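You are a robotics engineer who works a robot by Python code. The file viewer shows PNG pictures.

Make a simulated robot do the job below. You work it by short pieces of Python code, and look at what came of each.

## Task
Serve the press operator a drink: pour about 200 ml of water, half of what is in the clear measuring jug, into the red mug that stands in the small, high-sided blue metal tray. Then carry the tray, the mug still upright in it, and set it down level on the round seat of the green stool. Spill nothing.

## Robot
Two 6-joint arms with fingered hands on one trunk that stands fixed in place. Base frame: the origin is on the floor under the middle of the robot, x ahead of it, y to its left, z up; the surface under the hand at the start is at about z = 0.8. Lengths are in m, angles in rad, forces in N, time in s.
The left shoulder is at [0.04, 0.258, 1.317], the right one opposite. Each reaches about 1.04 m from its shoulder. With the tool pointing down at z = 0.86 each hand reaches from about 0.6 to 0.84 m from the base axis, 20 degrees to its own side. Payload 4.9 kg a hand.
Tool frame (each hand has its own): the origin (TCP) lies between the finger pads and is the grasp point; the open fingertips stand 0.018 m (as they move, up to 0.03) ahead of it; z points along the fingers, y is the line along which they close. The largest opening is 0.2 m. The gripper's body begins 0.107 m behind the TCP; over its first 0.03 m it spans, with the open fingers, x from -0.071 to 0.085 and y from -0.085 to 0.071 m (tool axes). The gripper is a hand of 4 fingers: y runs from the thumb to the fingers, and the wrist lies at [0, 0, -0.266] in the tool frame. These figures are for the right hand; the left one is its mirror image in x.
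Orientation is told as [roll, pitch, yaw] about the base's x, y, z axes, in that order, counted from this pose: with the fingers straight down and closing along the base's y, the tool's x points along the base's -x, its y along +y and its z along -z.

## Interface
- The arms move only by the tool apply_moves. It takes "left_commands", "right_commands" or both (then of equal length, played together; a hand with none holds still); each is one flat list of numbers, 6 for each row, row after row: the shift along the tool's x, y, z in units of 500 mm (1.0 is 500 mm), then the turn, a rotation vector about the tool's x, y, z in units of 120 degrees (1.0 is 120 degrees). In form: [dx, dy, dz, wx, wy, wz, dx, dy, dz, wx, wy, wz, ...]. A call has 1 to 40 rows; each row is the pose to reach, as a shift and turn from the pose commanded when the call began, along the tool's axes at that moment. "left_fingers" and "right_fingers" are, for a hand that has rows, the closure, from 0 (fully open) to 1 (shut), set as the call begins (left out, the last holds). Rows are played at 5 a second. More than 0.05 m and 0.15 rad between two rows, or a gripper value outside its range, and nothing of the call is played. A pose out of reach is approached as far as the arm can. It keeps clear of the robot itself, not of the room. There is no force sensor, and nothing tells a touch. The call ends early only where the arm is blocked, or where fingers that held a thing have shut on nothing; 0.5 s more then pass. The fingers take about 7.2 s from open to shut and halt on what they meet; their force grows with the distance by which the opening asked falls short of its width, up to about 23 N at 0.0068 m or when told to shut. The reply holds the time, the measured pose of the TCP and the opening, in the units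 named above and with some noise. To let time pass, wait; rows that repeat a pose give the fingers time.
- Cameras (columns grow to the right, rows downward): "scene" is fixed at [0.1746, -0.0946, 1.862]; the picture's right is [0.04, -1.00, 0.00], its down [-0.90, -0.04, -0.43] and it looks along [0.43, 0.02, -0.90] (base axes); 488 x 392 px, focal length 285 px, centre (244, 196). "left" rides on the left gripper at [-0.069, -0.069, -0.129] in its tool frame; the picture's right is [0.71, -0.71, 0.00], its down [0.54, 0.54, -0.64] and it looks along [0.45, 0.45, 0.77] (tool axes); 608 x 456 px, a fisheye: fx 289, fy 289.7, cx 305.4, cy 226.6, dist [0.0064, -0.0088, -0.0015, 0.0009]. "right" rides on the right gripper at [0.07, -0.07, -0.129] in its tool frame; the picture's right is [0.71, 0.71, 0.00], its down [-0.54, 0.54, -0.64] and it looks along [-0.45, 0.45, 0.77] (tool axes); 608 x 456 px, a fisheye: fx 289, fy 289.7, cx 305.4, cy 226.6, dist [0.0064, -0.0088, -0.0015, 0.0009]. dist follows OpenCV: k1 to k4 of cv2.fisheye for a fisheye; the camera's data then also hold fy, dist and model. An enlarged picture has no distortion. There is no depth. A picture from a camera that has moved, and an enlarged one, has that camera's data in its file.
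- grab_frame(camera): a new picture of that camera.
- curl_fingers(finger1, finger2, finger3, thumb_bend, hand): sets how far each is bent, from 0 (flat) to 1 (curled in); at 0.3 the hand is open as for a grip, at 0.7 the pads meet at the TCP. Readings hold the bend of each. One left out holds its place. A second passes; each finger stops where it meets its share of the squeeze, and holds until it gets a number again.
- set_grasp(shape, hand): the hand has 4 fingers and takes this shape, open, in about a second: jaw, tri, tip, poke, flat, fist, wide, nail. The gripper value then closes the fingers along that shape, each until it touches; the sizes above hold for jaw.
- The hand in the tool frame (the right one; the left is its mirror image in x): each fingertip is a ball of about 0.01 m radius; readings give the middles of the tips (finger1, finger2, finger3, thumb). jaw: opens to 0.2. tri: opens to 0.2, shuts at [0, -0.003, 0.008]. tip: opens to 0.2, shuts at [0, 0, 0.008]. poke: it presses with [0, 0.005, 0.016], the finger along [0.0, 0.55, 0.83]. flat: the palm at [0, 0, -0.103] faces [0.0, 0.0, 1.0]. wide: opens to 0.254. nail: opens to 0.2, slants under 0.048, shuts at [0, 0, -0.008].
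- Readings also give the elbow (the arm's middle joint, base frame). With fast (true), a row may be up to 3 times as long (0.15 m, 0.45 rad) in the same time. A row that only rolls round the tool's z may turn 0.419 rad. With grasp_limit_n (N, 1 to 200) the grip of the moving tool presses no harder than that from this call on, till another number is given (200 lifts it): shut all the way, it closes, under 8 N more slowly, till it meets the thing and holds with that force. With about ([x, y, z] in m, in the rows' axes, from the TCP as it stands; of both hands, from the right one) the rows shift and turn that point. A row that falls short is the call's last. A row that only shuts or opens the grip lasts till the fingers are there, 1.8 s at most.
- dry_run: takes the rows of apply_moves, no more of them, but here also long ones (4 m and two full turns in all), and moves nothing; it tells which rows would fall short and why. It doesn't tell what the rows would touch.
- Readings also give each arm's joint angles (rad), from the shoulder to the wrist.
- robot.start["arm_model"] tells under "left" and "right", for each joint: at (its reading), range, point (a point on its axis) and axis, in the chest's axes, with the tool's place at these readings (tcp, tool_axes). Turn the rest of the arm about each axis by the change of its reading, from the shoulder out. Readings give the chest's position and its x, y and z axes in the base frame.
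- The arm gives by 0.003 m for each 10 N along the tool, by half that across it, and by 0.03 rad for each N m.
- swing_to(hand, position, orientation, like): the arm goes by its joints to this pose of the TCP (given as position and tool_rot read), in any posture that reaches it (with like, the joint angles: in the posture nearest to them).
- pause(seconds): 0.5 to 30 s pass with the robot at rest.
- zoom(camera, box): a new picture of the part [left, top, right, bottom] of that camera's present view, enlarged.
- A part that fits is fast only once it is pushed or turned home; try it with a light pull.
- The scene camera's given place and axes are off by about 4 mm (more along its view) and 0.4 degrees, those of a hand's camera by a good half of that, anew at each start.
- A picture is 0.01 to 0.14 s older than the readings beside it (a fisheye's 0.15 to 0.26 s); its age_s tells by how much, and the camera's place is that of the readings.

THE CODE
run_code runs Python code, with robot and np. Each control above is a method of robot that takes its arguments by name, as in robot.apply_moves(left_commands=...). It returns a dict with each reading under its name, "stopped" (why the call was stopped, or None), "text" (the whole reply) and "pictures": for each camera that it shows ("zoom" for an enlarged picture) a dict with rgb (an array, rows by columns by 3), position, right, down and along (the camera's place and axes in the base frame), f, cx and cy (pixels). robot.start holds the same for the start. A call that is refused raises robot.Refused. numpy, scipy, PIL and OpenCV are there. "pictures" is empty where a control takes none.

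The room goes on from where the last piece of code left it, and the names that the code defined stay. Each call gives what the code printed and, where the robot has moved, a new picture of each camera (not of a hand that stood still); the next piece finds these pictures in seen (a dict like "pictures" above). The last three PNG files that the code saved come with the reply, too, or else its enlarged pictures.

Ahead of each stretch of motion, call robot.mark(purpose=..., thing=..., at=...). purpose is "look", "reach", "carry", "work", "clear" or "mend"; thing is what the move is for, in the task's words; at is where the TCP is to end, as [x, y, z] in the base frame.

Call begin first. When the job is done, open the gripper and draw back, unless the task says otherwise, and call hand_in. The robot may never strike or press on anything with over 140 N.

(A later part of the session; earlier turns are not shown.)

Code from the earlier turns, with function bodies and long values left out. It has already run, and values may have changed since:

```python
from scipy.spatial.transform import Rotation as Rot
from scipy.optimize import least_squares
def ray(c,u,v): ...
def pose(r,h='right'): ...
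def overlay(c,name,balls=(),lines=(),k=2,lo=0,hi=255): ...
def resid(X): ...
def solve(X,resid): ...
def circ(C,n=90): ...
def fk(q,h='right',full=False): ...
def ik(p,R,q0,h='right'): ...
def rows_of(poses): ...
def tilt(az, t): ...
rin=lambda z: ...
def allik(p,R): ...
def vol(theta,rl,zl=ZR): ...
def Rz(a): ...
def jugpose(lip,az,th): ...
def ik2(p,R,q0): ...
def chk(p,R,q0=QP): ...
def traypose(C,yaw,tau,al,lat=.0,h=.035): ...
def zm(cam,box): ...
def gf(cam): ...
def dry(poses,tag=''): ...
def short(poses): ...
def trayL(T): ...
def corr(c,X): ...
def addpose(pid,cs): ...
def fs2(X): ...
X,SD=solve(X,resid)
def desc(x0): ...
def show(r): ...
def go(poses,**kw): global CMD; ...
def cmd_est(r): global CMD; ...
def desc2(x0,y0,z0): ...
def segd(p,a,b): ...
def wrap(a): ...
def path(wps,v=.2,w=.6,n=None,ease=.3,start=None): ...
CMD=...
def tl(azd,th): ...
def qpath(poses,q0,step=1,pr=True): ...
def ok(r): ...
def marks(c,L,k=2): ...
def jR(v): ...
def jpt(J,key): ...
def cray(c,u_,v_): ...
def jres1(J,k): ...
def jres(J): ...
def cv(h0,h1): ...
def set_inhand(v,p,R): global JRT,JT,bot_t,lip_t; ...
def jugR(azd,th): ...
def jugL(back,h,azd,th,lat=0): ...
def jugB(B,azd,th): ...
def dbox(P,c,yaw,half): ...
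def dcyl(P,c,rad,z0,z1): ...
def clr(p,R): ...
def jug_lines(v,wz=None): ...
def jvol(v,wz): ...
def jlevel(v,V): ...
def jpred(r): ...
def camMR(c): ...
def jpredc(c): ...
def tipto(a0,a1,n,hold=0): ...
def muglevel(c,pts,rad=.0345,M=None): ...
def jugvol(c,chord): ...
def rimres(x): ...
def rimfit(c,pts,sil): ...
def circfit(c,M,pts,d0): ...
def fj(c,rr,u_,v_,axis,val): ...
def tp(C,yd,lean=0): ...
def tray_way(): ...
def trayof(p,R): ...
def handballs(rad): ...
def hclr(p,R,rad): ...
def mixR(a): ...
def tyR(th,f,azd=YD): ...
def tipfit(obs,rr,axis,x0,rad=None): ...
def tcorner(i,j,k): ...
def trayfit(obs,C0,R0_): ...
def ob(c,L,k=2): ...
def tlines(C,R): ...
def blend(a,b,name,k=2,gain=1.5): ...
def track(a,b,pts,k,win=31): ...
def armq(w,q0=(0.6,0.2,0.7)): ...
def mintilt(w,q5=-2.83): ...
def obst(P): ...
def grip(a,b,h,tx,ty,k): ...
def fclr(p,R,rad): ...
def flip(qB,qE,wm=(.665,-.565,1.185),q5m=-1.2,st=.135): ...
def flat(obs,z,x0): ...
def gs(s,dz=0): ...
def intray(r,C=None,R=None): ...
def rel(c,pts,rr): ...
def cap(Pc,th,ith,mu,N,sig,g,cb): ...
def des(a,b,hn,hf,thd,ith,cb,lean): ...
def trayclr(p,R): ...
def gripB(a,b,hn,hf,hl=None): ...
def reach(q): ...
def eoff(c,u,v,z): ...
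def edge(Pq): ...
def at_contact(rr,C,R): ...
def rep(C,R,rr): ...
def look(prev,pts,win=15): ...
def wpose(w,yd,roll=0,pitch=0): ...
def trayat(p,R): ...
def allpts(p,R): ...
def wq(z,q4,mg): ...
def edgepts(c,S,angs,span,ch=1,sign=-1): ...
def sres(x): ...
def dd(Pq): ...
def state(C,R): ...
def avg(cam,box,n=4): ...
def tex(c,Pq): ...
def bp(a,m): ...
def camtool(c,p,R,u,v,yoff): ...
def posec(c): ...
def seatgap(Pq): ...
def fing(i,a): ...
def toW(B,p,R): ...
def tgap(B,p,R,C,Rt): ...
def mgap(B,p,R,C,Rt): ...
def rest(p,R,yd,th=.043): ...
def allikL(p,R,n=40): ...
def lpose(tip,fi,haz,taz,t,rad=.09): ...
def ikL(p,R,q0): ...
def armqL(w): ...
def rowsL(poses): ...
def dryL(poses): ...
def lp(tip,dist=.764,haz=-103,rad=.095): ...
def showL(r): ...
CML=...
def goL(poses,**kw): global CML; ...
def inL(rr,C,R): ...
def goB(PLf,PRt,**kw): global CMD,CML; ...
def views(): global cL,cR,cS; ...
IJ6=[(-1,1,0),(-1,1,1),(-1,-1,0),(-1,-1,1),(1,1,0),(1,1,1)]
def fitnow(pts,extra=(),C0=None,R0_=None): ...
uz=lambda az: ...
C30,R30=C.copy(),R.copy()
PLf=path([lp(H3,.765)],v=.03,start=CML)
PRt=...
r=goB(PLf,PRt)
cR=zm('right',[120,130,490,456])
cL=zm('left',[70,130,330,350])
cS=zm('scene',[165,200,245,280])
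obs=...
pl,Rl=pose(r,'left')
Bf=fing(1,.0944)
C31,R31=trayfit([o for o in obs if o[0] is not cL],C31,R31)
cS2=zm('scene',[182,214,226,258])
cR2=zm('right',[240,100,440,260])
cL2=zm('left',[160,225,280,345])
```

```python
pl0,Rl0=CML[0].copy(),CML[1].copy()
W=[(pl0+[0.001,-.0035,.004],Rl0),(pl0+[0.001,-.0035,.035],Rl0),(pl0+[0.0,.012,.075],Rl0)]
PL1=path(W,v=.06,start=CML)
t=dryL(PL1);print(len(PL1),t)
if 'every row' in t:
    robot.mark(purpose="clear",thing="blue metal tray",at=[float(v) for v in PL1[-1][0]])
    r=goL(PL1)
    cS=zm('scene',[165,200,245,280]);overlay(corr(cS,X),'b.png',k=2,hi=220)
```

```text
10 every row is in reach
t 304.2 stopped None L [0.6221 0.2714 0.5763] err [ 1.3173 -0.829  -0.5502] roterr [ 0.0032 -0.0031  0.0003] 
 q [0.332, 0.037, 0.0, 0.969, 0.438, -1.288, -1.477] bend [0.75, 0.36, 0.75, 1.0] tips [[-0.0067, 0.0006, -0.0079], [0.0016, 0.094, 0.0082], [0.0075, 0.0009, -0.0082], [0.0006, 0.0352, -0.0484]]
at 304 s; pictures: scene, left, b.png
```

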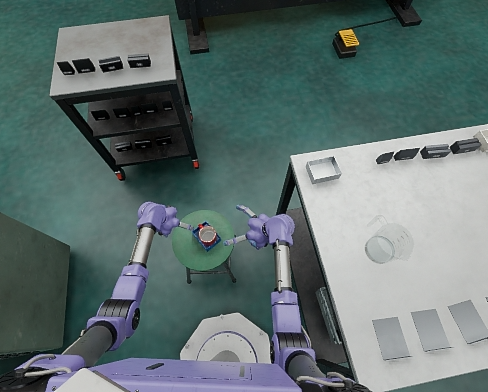

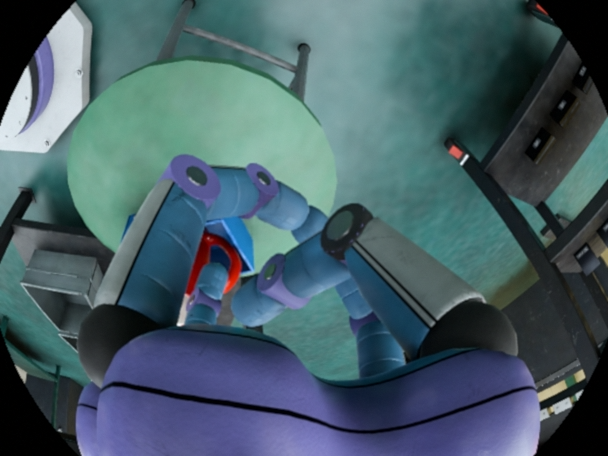

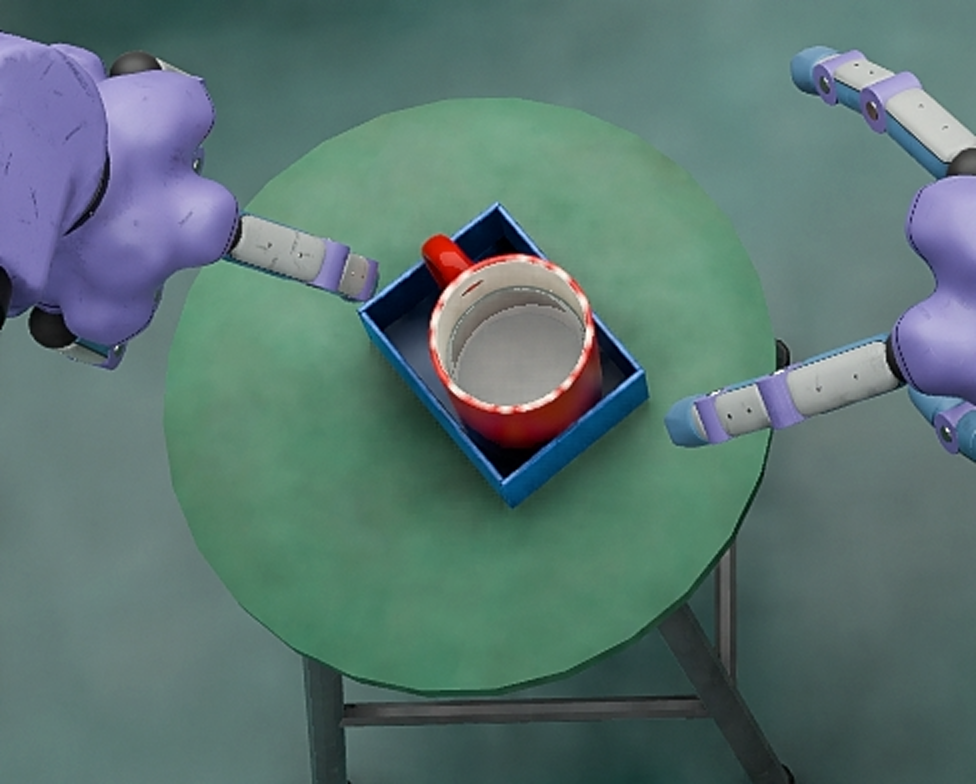

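```python
cS2=zm('scene',[182,214,226,258]);overlay(corr(cS2,X),'a.png',k=2,hi=200)
cR2=zm('right',[240,100,440,260]);overlay(corr(cR2,X),'b.png',k=2,hi=170)
cL2=zm('left',[110,180,280,335]);overlay(corr(cL2,X),'c.png',k=2,hi=200)
```

```text
at 304 s; pictures: a.png, b.png, c.png
```

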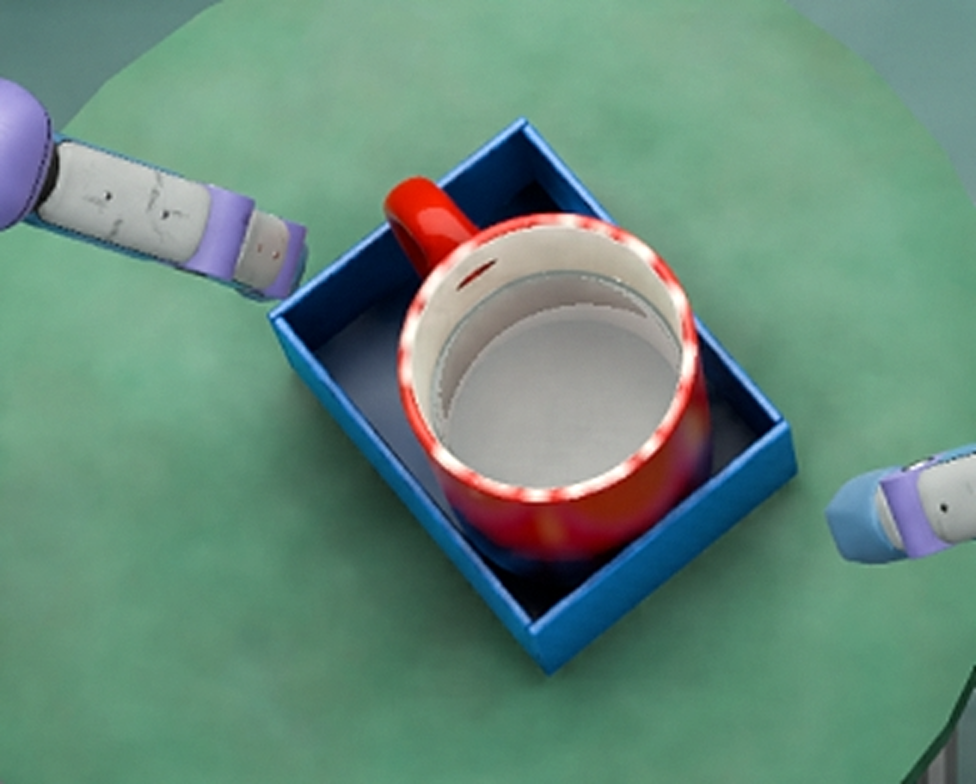

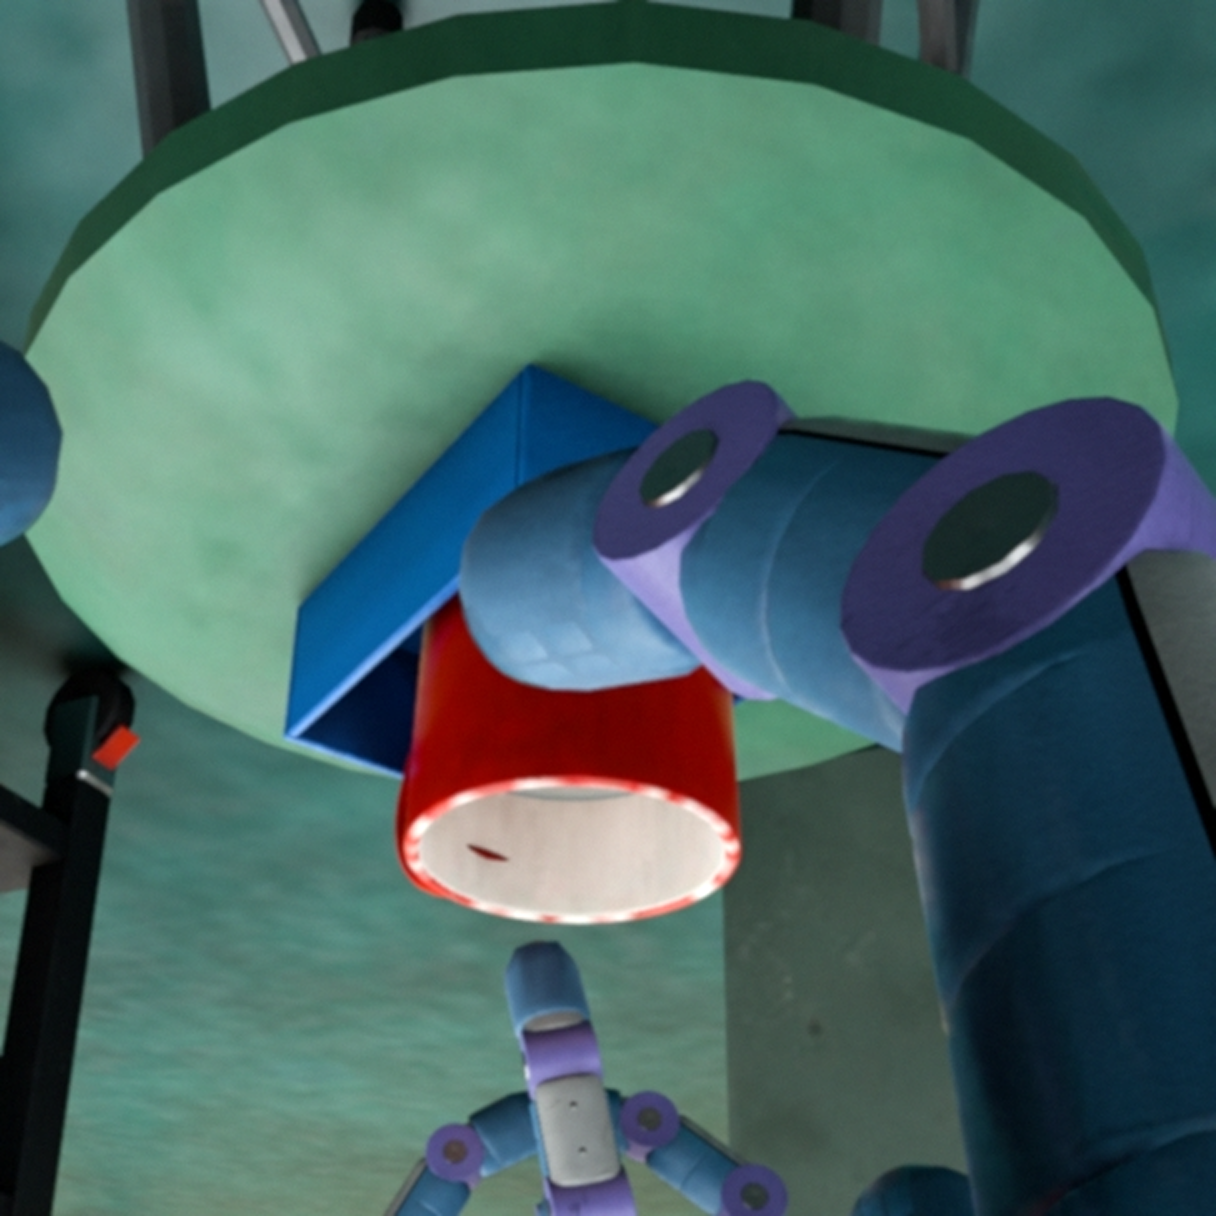

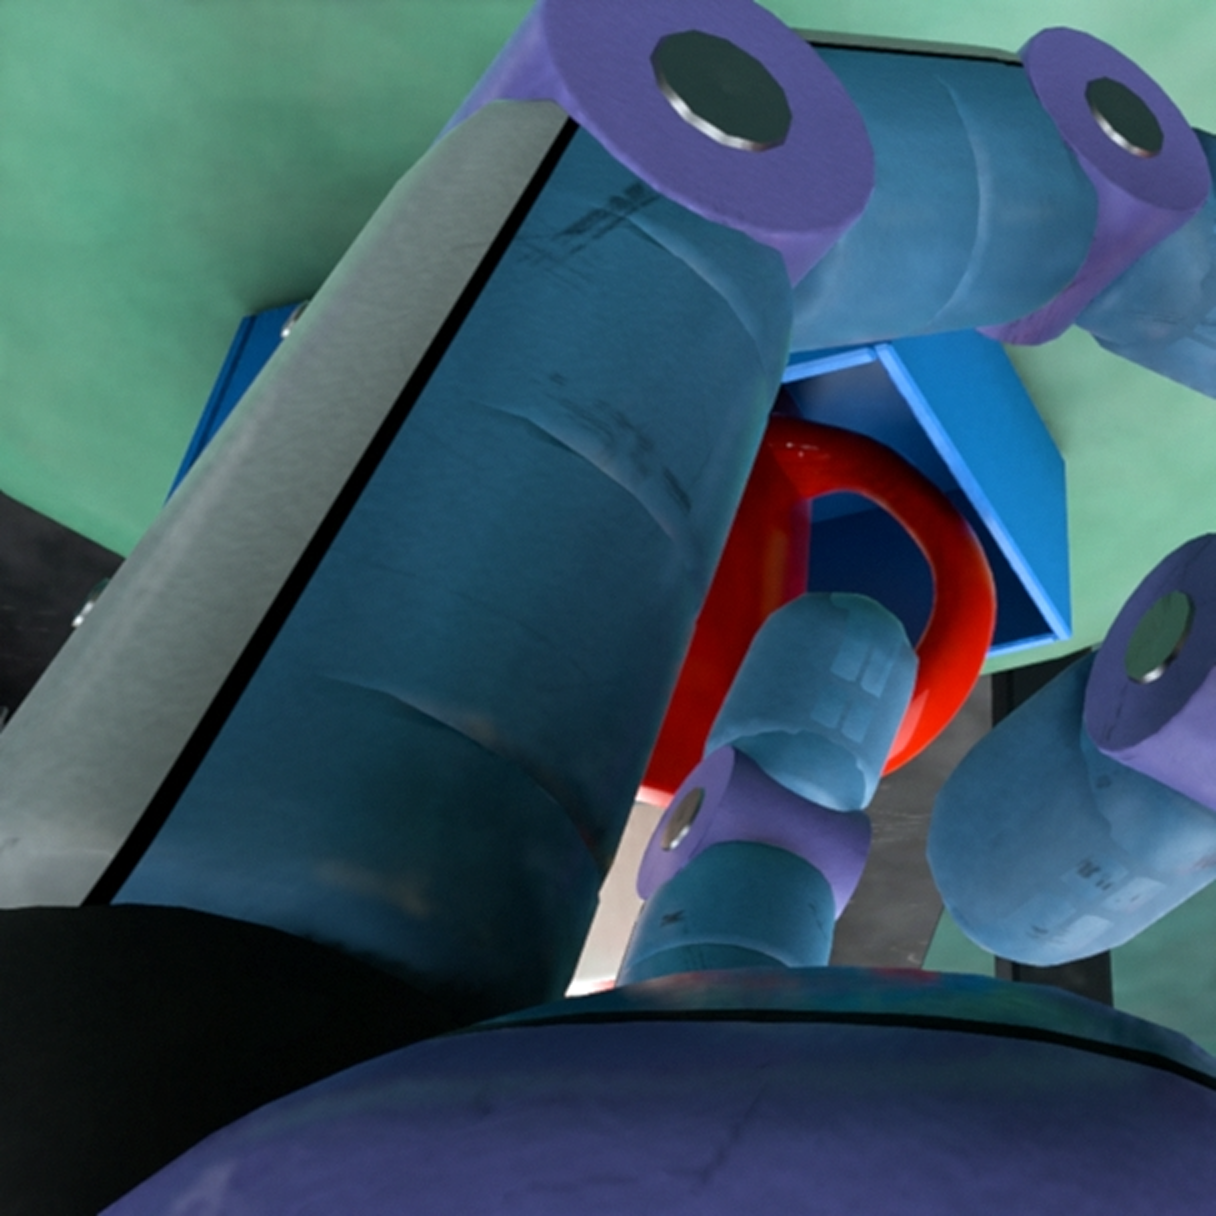

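```python
G={'S':[(cS2,525,118,(-1,-1,1)),(cS2,789,422,(-1,1,1)),(cS2,798,472,(-1,1,0)),(cS2,531,633,(1,1,1)),(cS2,549,676,(1,1,0)),(cS2,268,316,(1,-1,1)),(cS2,292,367,(1,-1,0))],
 'R':[(cR2,530,365,(-1,1,0)),(cR2,299,607,(-1,-1,0)),(cR2,285,737,(-1,-1,1))],
 'L':[(cL2,244,318,(1,1,0)),(cL2,886,343,(1,-1,1)),(cL2,1065,461,(-1,-1,0)),(cL2,1072,638,(-1,-1,1))]}
def res(x):
    R=Rot.from_rotvec(x[3:6]).as_matrix()@R31;out=[]
    for gi,g in enumerate(G.values()):
        off=x[6+3*gi:9+3*gi];out+=list(off*1000*.15)
        for c,u_,v_,ijk in g:
            o,d=ray(corr(c,X),u_/2,v_/2);q=x[:3]+off+R@tcorner(*ijk)-o;out+=list((q-d*(q@d))*1000)
    return np.array(out)
f=least_squares(res,np.r_[C31,np.zeros(12)],x_scale=.001);C32=f.x[:3];R32=Rot.from_rotvec(f.x[3:6]).as_matrix()@R31
print(C32,Rot.from_matrix(R32).as_euler('xyz',degrees=True),'tilt',np.degrees(np.arccos(R32[2,2])),R32[:,2],'res',np.abs(f.fun).max(),f.x[6:],dd(C32),dd(C32+R32@[0,.011,.038]))
print([dd(C32+R32@tcorner(i,j,0)) for i in(-1,1) for j in(-1,1)])
trayfit([(c,u/2,v/2,k) for c,u,v,k in G['S']],C31,R31)
pl0,Rl0=CML;p0,Rr=CMD
PL2=path([(pl0+[0,.04,.05],Rl0),(pl0+[-.01,.085,.15],Rl0)],n=10,start=CML)
PR2=path([(p0+[.02,0,.08],Rr)],n=10,start=CMD)
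print(robot.dry_run(left_commands=rowsL(PL2),right_commands=rows_of(PR2))['text'])
```

```text
[0.5927 0.1153 0.4618] [ -0.4718  -0.8154 133.248 ] tilt 0.9421013578755547 [ 0.0038 -0.016   0.9999] res 1.022495864483608 [ 0.0013  0.0004 -0.0034 -0.0008  0.0023  0.0006 -0.0006 -0.0027  0.0028] 0.0214 0.0297
[np.float64(0.0785), np.float64(0.0953), np.float64(0.0549), np.float64(0.0771)]
tray [0.5935 0.1155 0.4582] roll,pitch,yaw [  0.9283  -1.3117 133.1591] res 0.73
every row is in reach
left fingertips at the last pose, as now bent (base frame): [[0.603, 0.359, 0.733], [0.592, 0.265, 0.718], [0.616, 0.356, 0.736], [0.593, 0.325, 0.774]]
right fingertips at the last pose, as now bent (base frame): [[0.561, -0.102, 0.709], [0.529, 0.002, 0.755], [0.688, -0.045, 0.771], [0.613, -0.134, 0.707]]
at 304 s; pictures: scene
```

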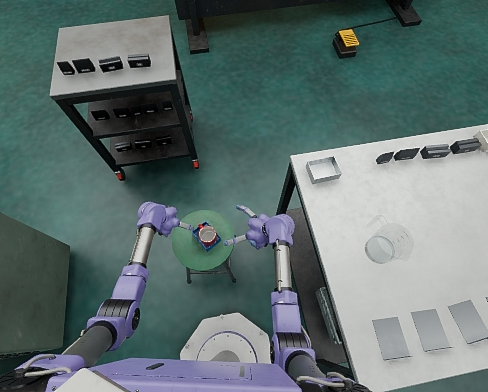

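```python
robot.mark(purpose="clear",thing="blue metal tray",at=[float(v) for v in PL2[-1][0]])
r=goB(PL2,PR2,left_fingers=0,right_fingers=0)
print(r['text'][:900])
cS2=zm('scene',[182,214,226,258]);overlay(corr(cS2,X),'a.png',k=2,hi=200)
cJ=zm('scene',[290,170,450,330]);overlay(corr(cJ,X),'b.png',k=2,hi=255)
cL2=zm('left',[130,130,370,310]);overlay(corr(cL2,X),'c.png',k=2,hi=200)
```

```text
t 306.5 stopped None L [0.612  0.3576 0.7267] err [ 1.2173  0.371  -0.1502] roterr [ 0.0032 -0.0031  0.0003] 
 q [0.237, 0.241, 0.0, 1.447, 0.831, -1.784, -1.272] bend [0.3, 0.3, 0.3, 0.3] tips [[-0.1103, 0.0003, 0.0084], [-0.0003, 0.1102, 0.0086], [0.1105, 0.0003, 0.0076], [0.0, -0.1103, 0.0081]]
t 306.5 stopped None p [ 0.5843 -0.095   0.7273] err [-0.9328 -1.4297  0.0479] roterr [-0.0006 -0.0005  0.001 ] 
 q [0.173, -0.117, 0.0, 1.492, 0.871, -1.761, -1.517] w 0.1994 bend [0.3, 0.3, 0.3, 0.3] 
 tips [[0.1085, 0.0, 0.0085], [-0.0001, 0.1098, 0.0079], [-0.1091, 0.0003, 0.0087], [0.0005, -0.1105, 0.0086]]
t: 306.5
left_position: [0.612, 0.3576, 0.7267]
left_tool_rot: [-0.015, 0.211, 2.913]
left_gripper_width: 0.1993
left_shape: jaw
left_bend: [0.3, 0.3, 0.3, 0.3]
left_fingertips: [[-0.1103, 0.0003, 0.0084], [-0.0003, 0.1102, 0.0086], [0.1105, 0.0003, 0.0076], [0.0, -0.1103, 0.0081]]
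left_joint angles: [0.237, 0.241, 0.0, 1.447, 0.831, -1.784, -1.272]
left_elbow: [0.1587, 0.3465, 0.9739]
right_position: [0.5843, -0.095, 0.7273]
right_tool_rot: [0.31, -0.377, 0.438]
right_gripper_width: 0.1994
right_shape: jaw
right_bend: [0.3, 0.3, 0.3, 0.3]
right_fingertips: [[0.1085, 0.0, 0.0085], [-0.0001, 0.1098, 0.0079], [-0.1091, 0.0003, 0.0087], [0.0005, -0.1105, 0.0086]]
right_joint angles: [0.173, -0.117, 0.0, 1.492, 0.871, -1.761, -1.517]
right_elbow: [0.1376, -0.2147, 0.9574]
left joints allow a turn about the tool's z of: [1.745, -4.189]
right joints allow a turn about the tool's z of: [4.538,
at 306 s; pictures: scene, right, left, a.png, b.png, c.png
```

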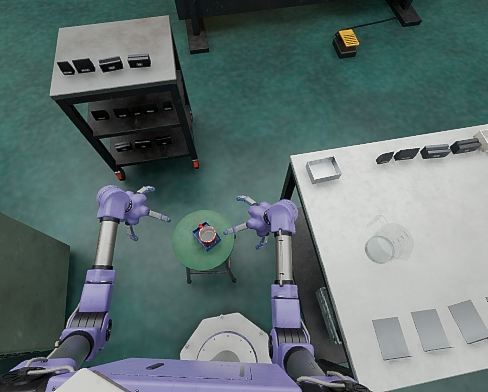

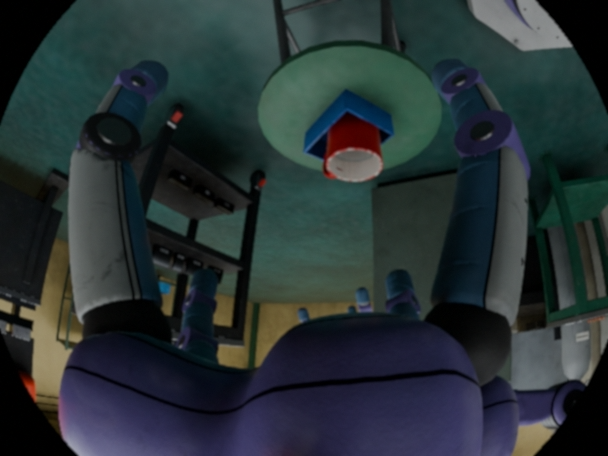

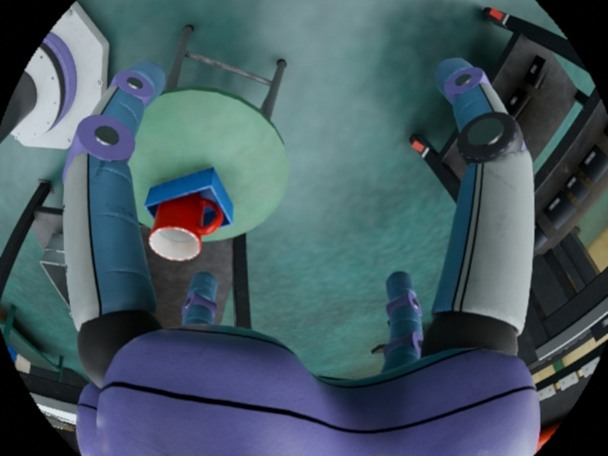

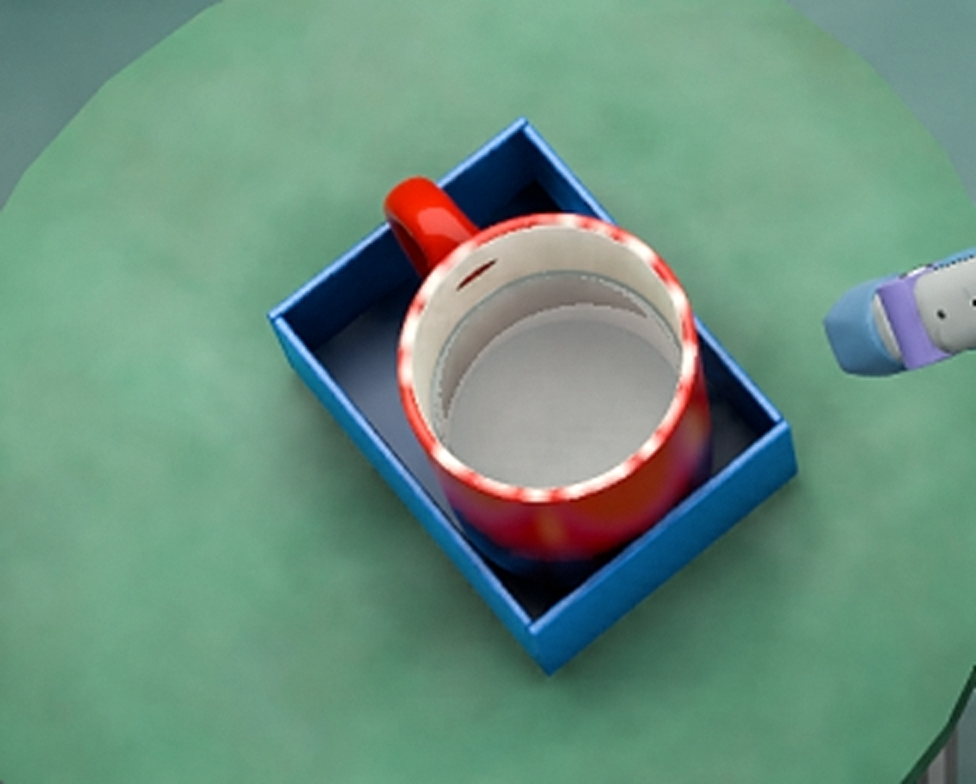

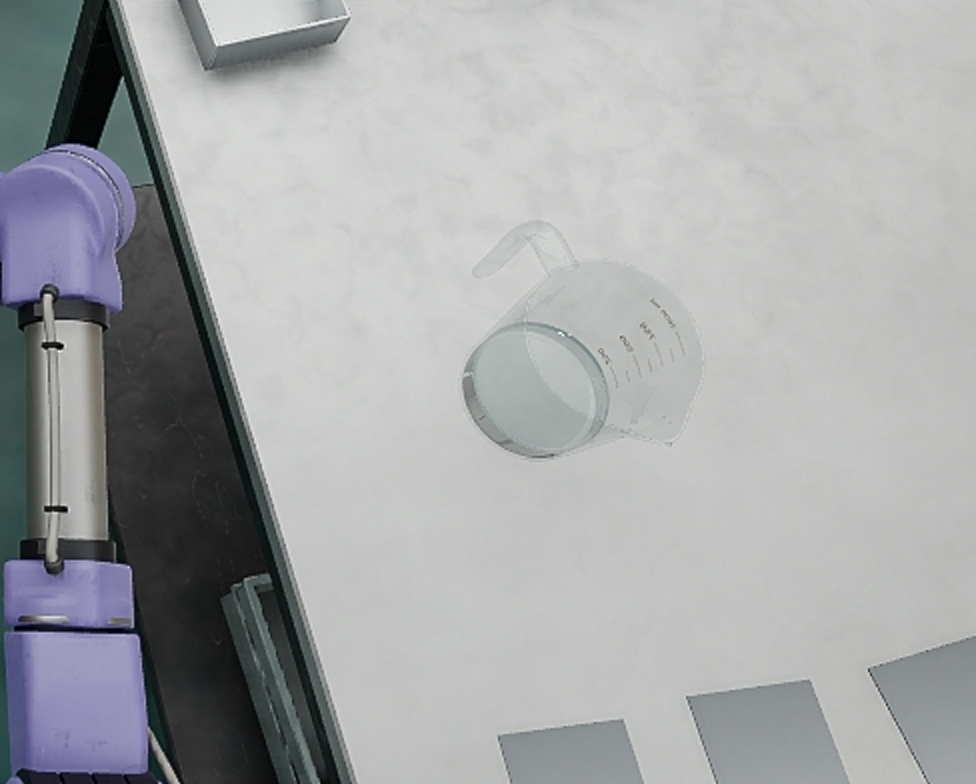

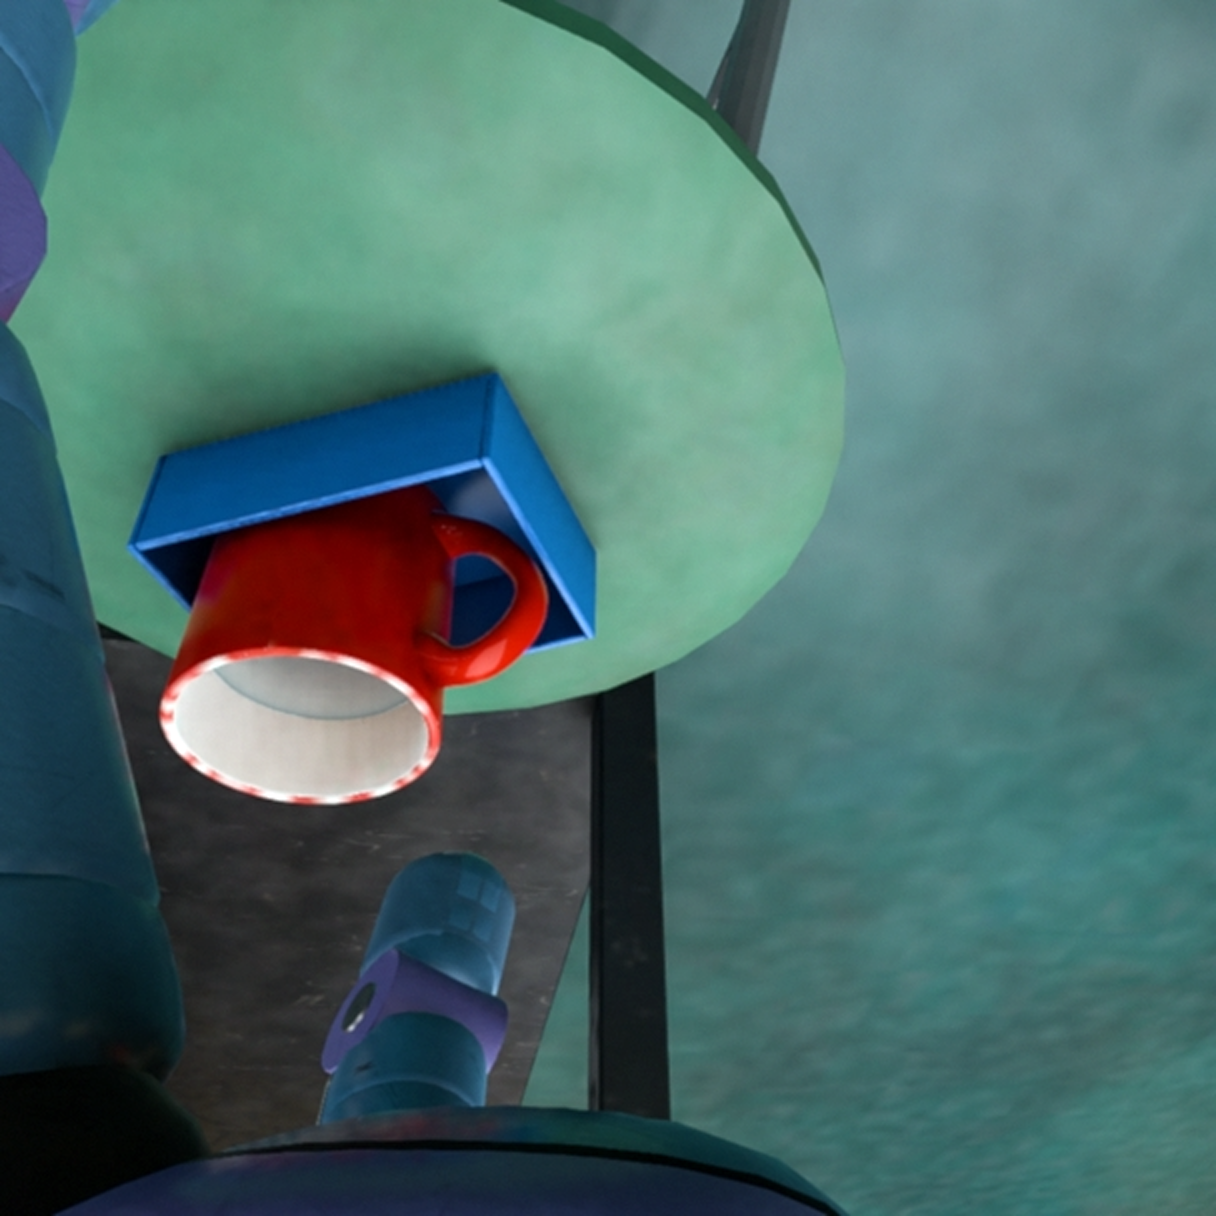

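```python
oL=[(cL2,u/2,v/2,k) for u,v,k in[(160,457,(1,1,0)),(127,547,(1,1,1)),(497,372,(1,-1,0)),(487,458,(1,-1,1)),(597,551,(-1,-1,0)),(594,638,(-1,-1,1))]]
Cf,Rf=trayfit(oL,C32,R32);print('tilt',np.degrees(np.arccos(Rf[2,2])))
cc=corr(cS2,X);zr=.4584+.098
P=[]
for u,v in[(398,365),(699,350),(552,213),(545,502)]:
    o,d=ray(cc,u/2,v/2);P.append(o+d*(zr-o[2])/d[2])
M=np.mean(P,axis=0);print(M,np.linalg.norm(P[0]-P[1]),'level under rim',muglevel(cS2,[(560,271),(495,285),(630,288)],M=M))
from PIL import Image
a=robot.start['pictures']['scene']['rgb'];b=gf('scene')['rgb']
Image.fromarray(np.hstack([a,b])).resize((1952,784),Image.LANCZOS).save('cmp.png')
```

```text
tray [0.5913 0.1133 0.4682] roll,pitch,yaw [ -1.3624  -1.1637 133.6266] res 0.54
tilt 1.7916695328128185
[0.5813 0.1015 0.5564] 0.080113808243423 level under rim [31.1694 25.7465 33.1302]
at 306 s; pictures: cmp.png
```

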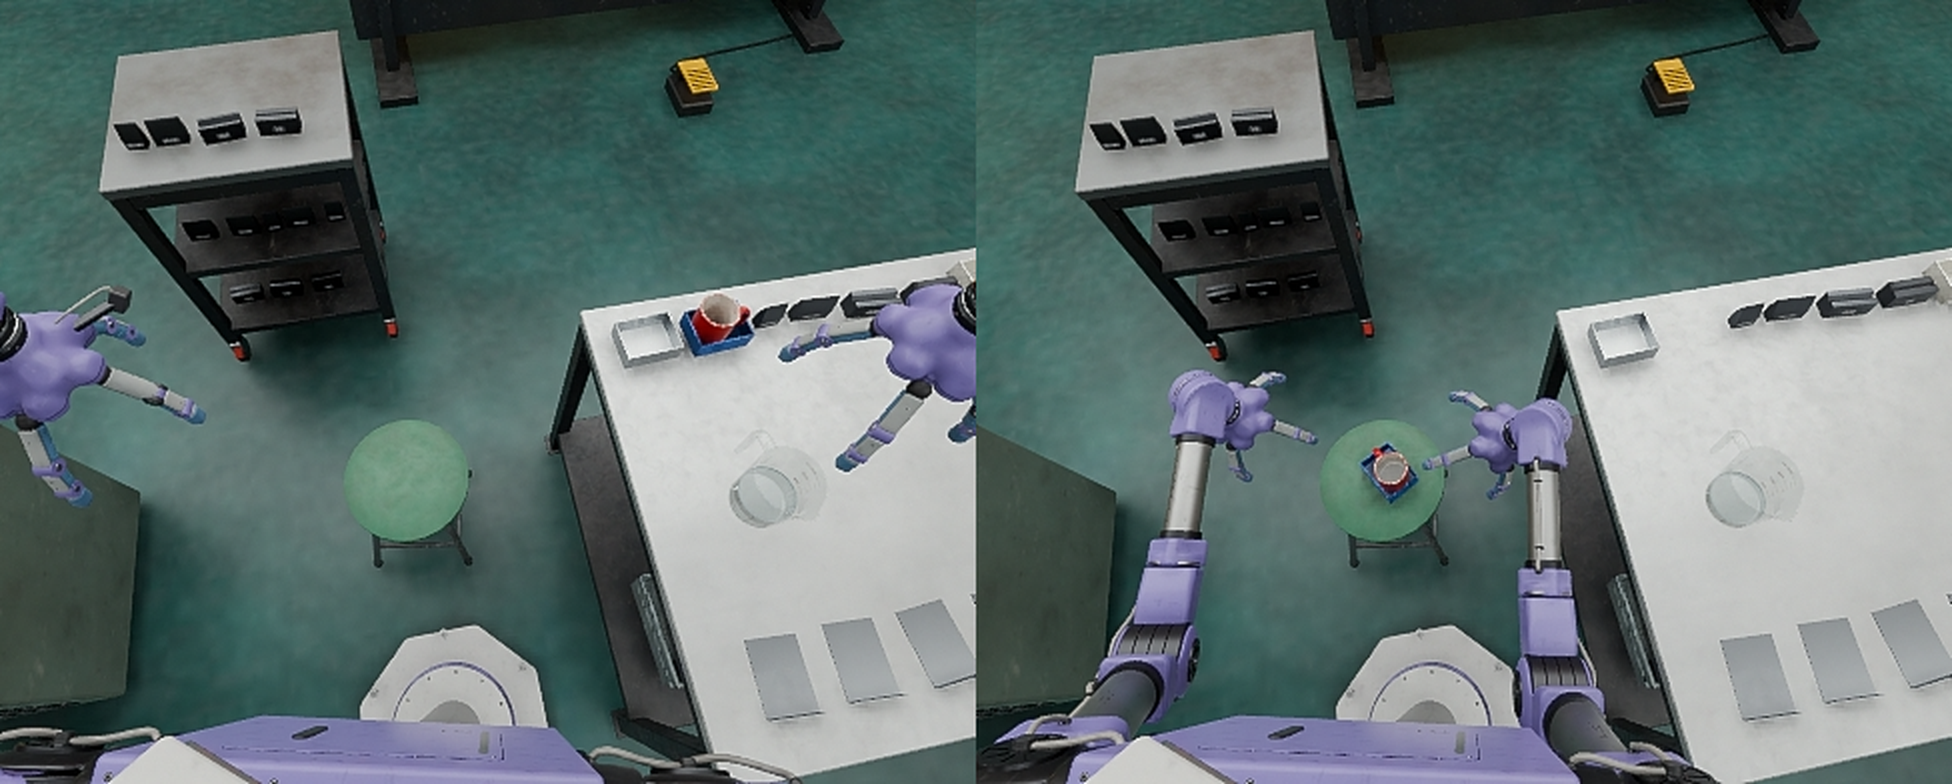

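Request:
hand_in()

```text
Handed in.
```

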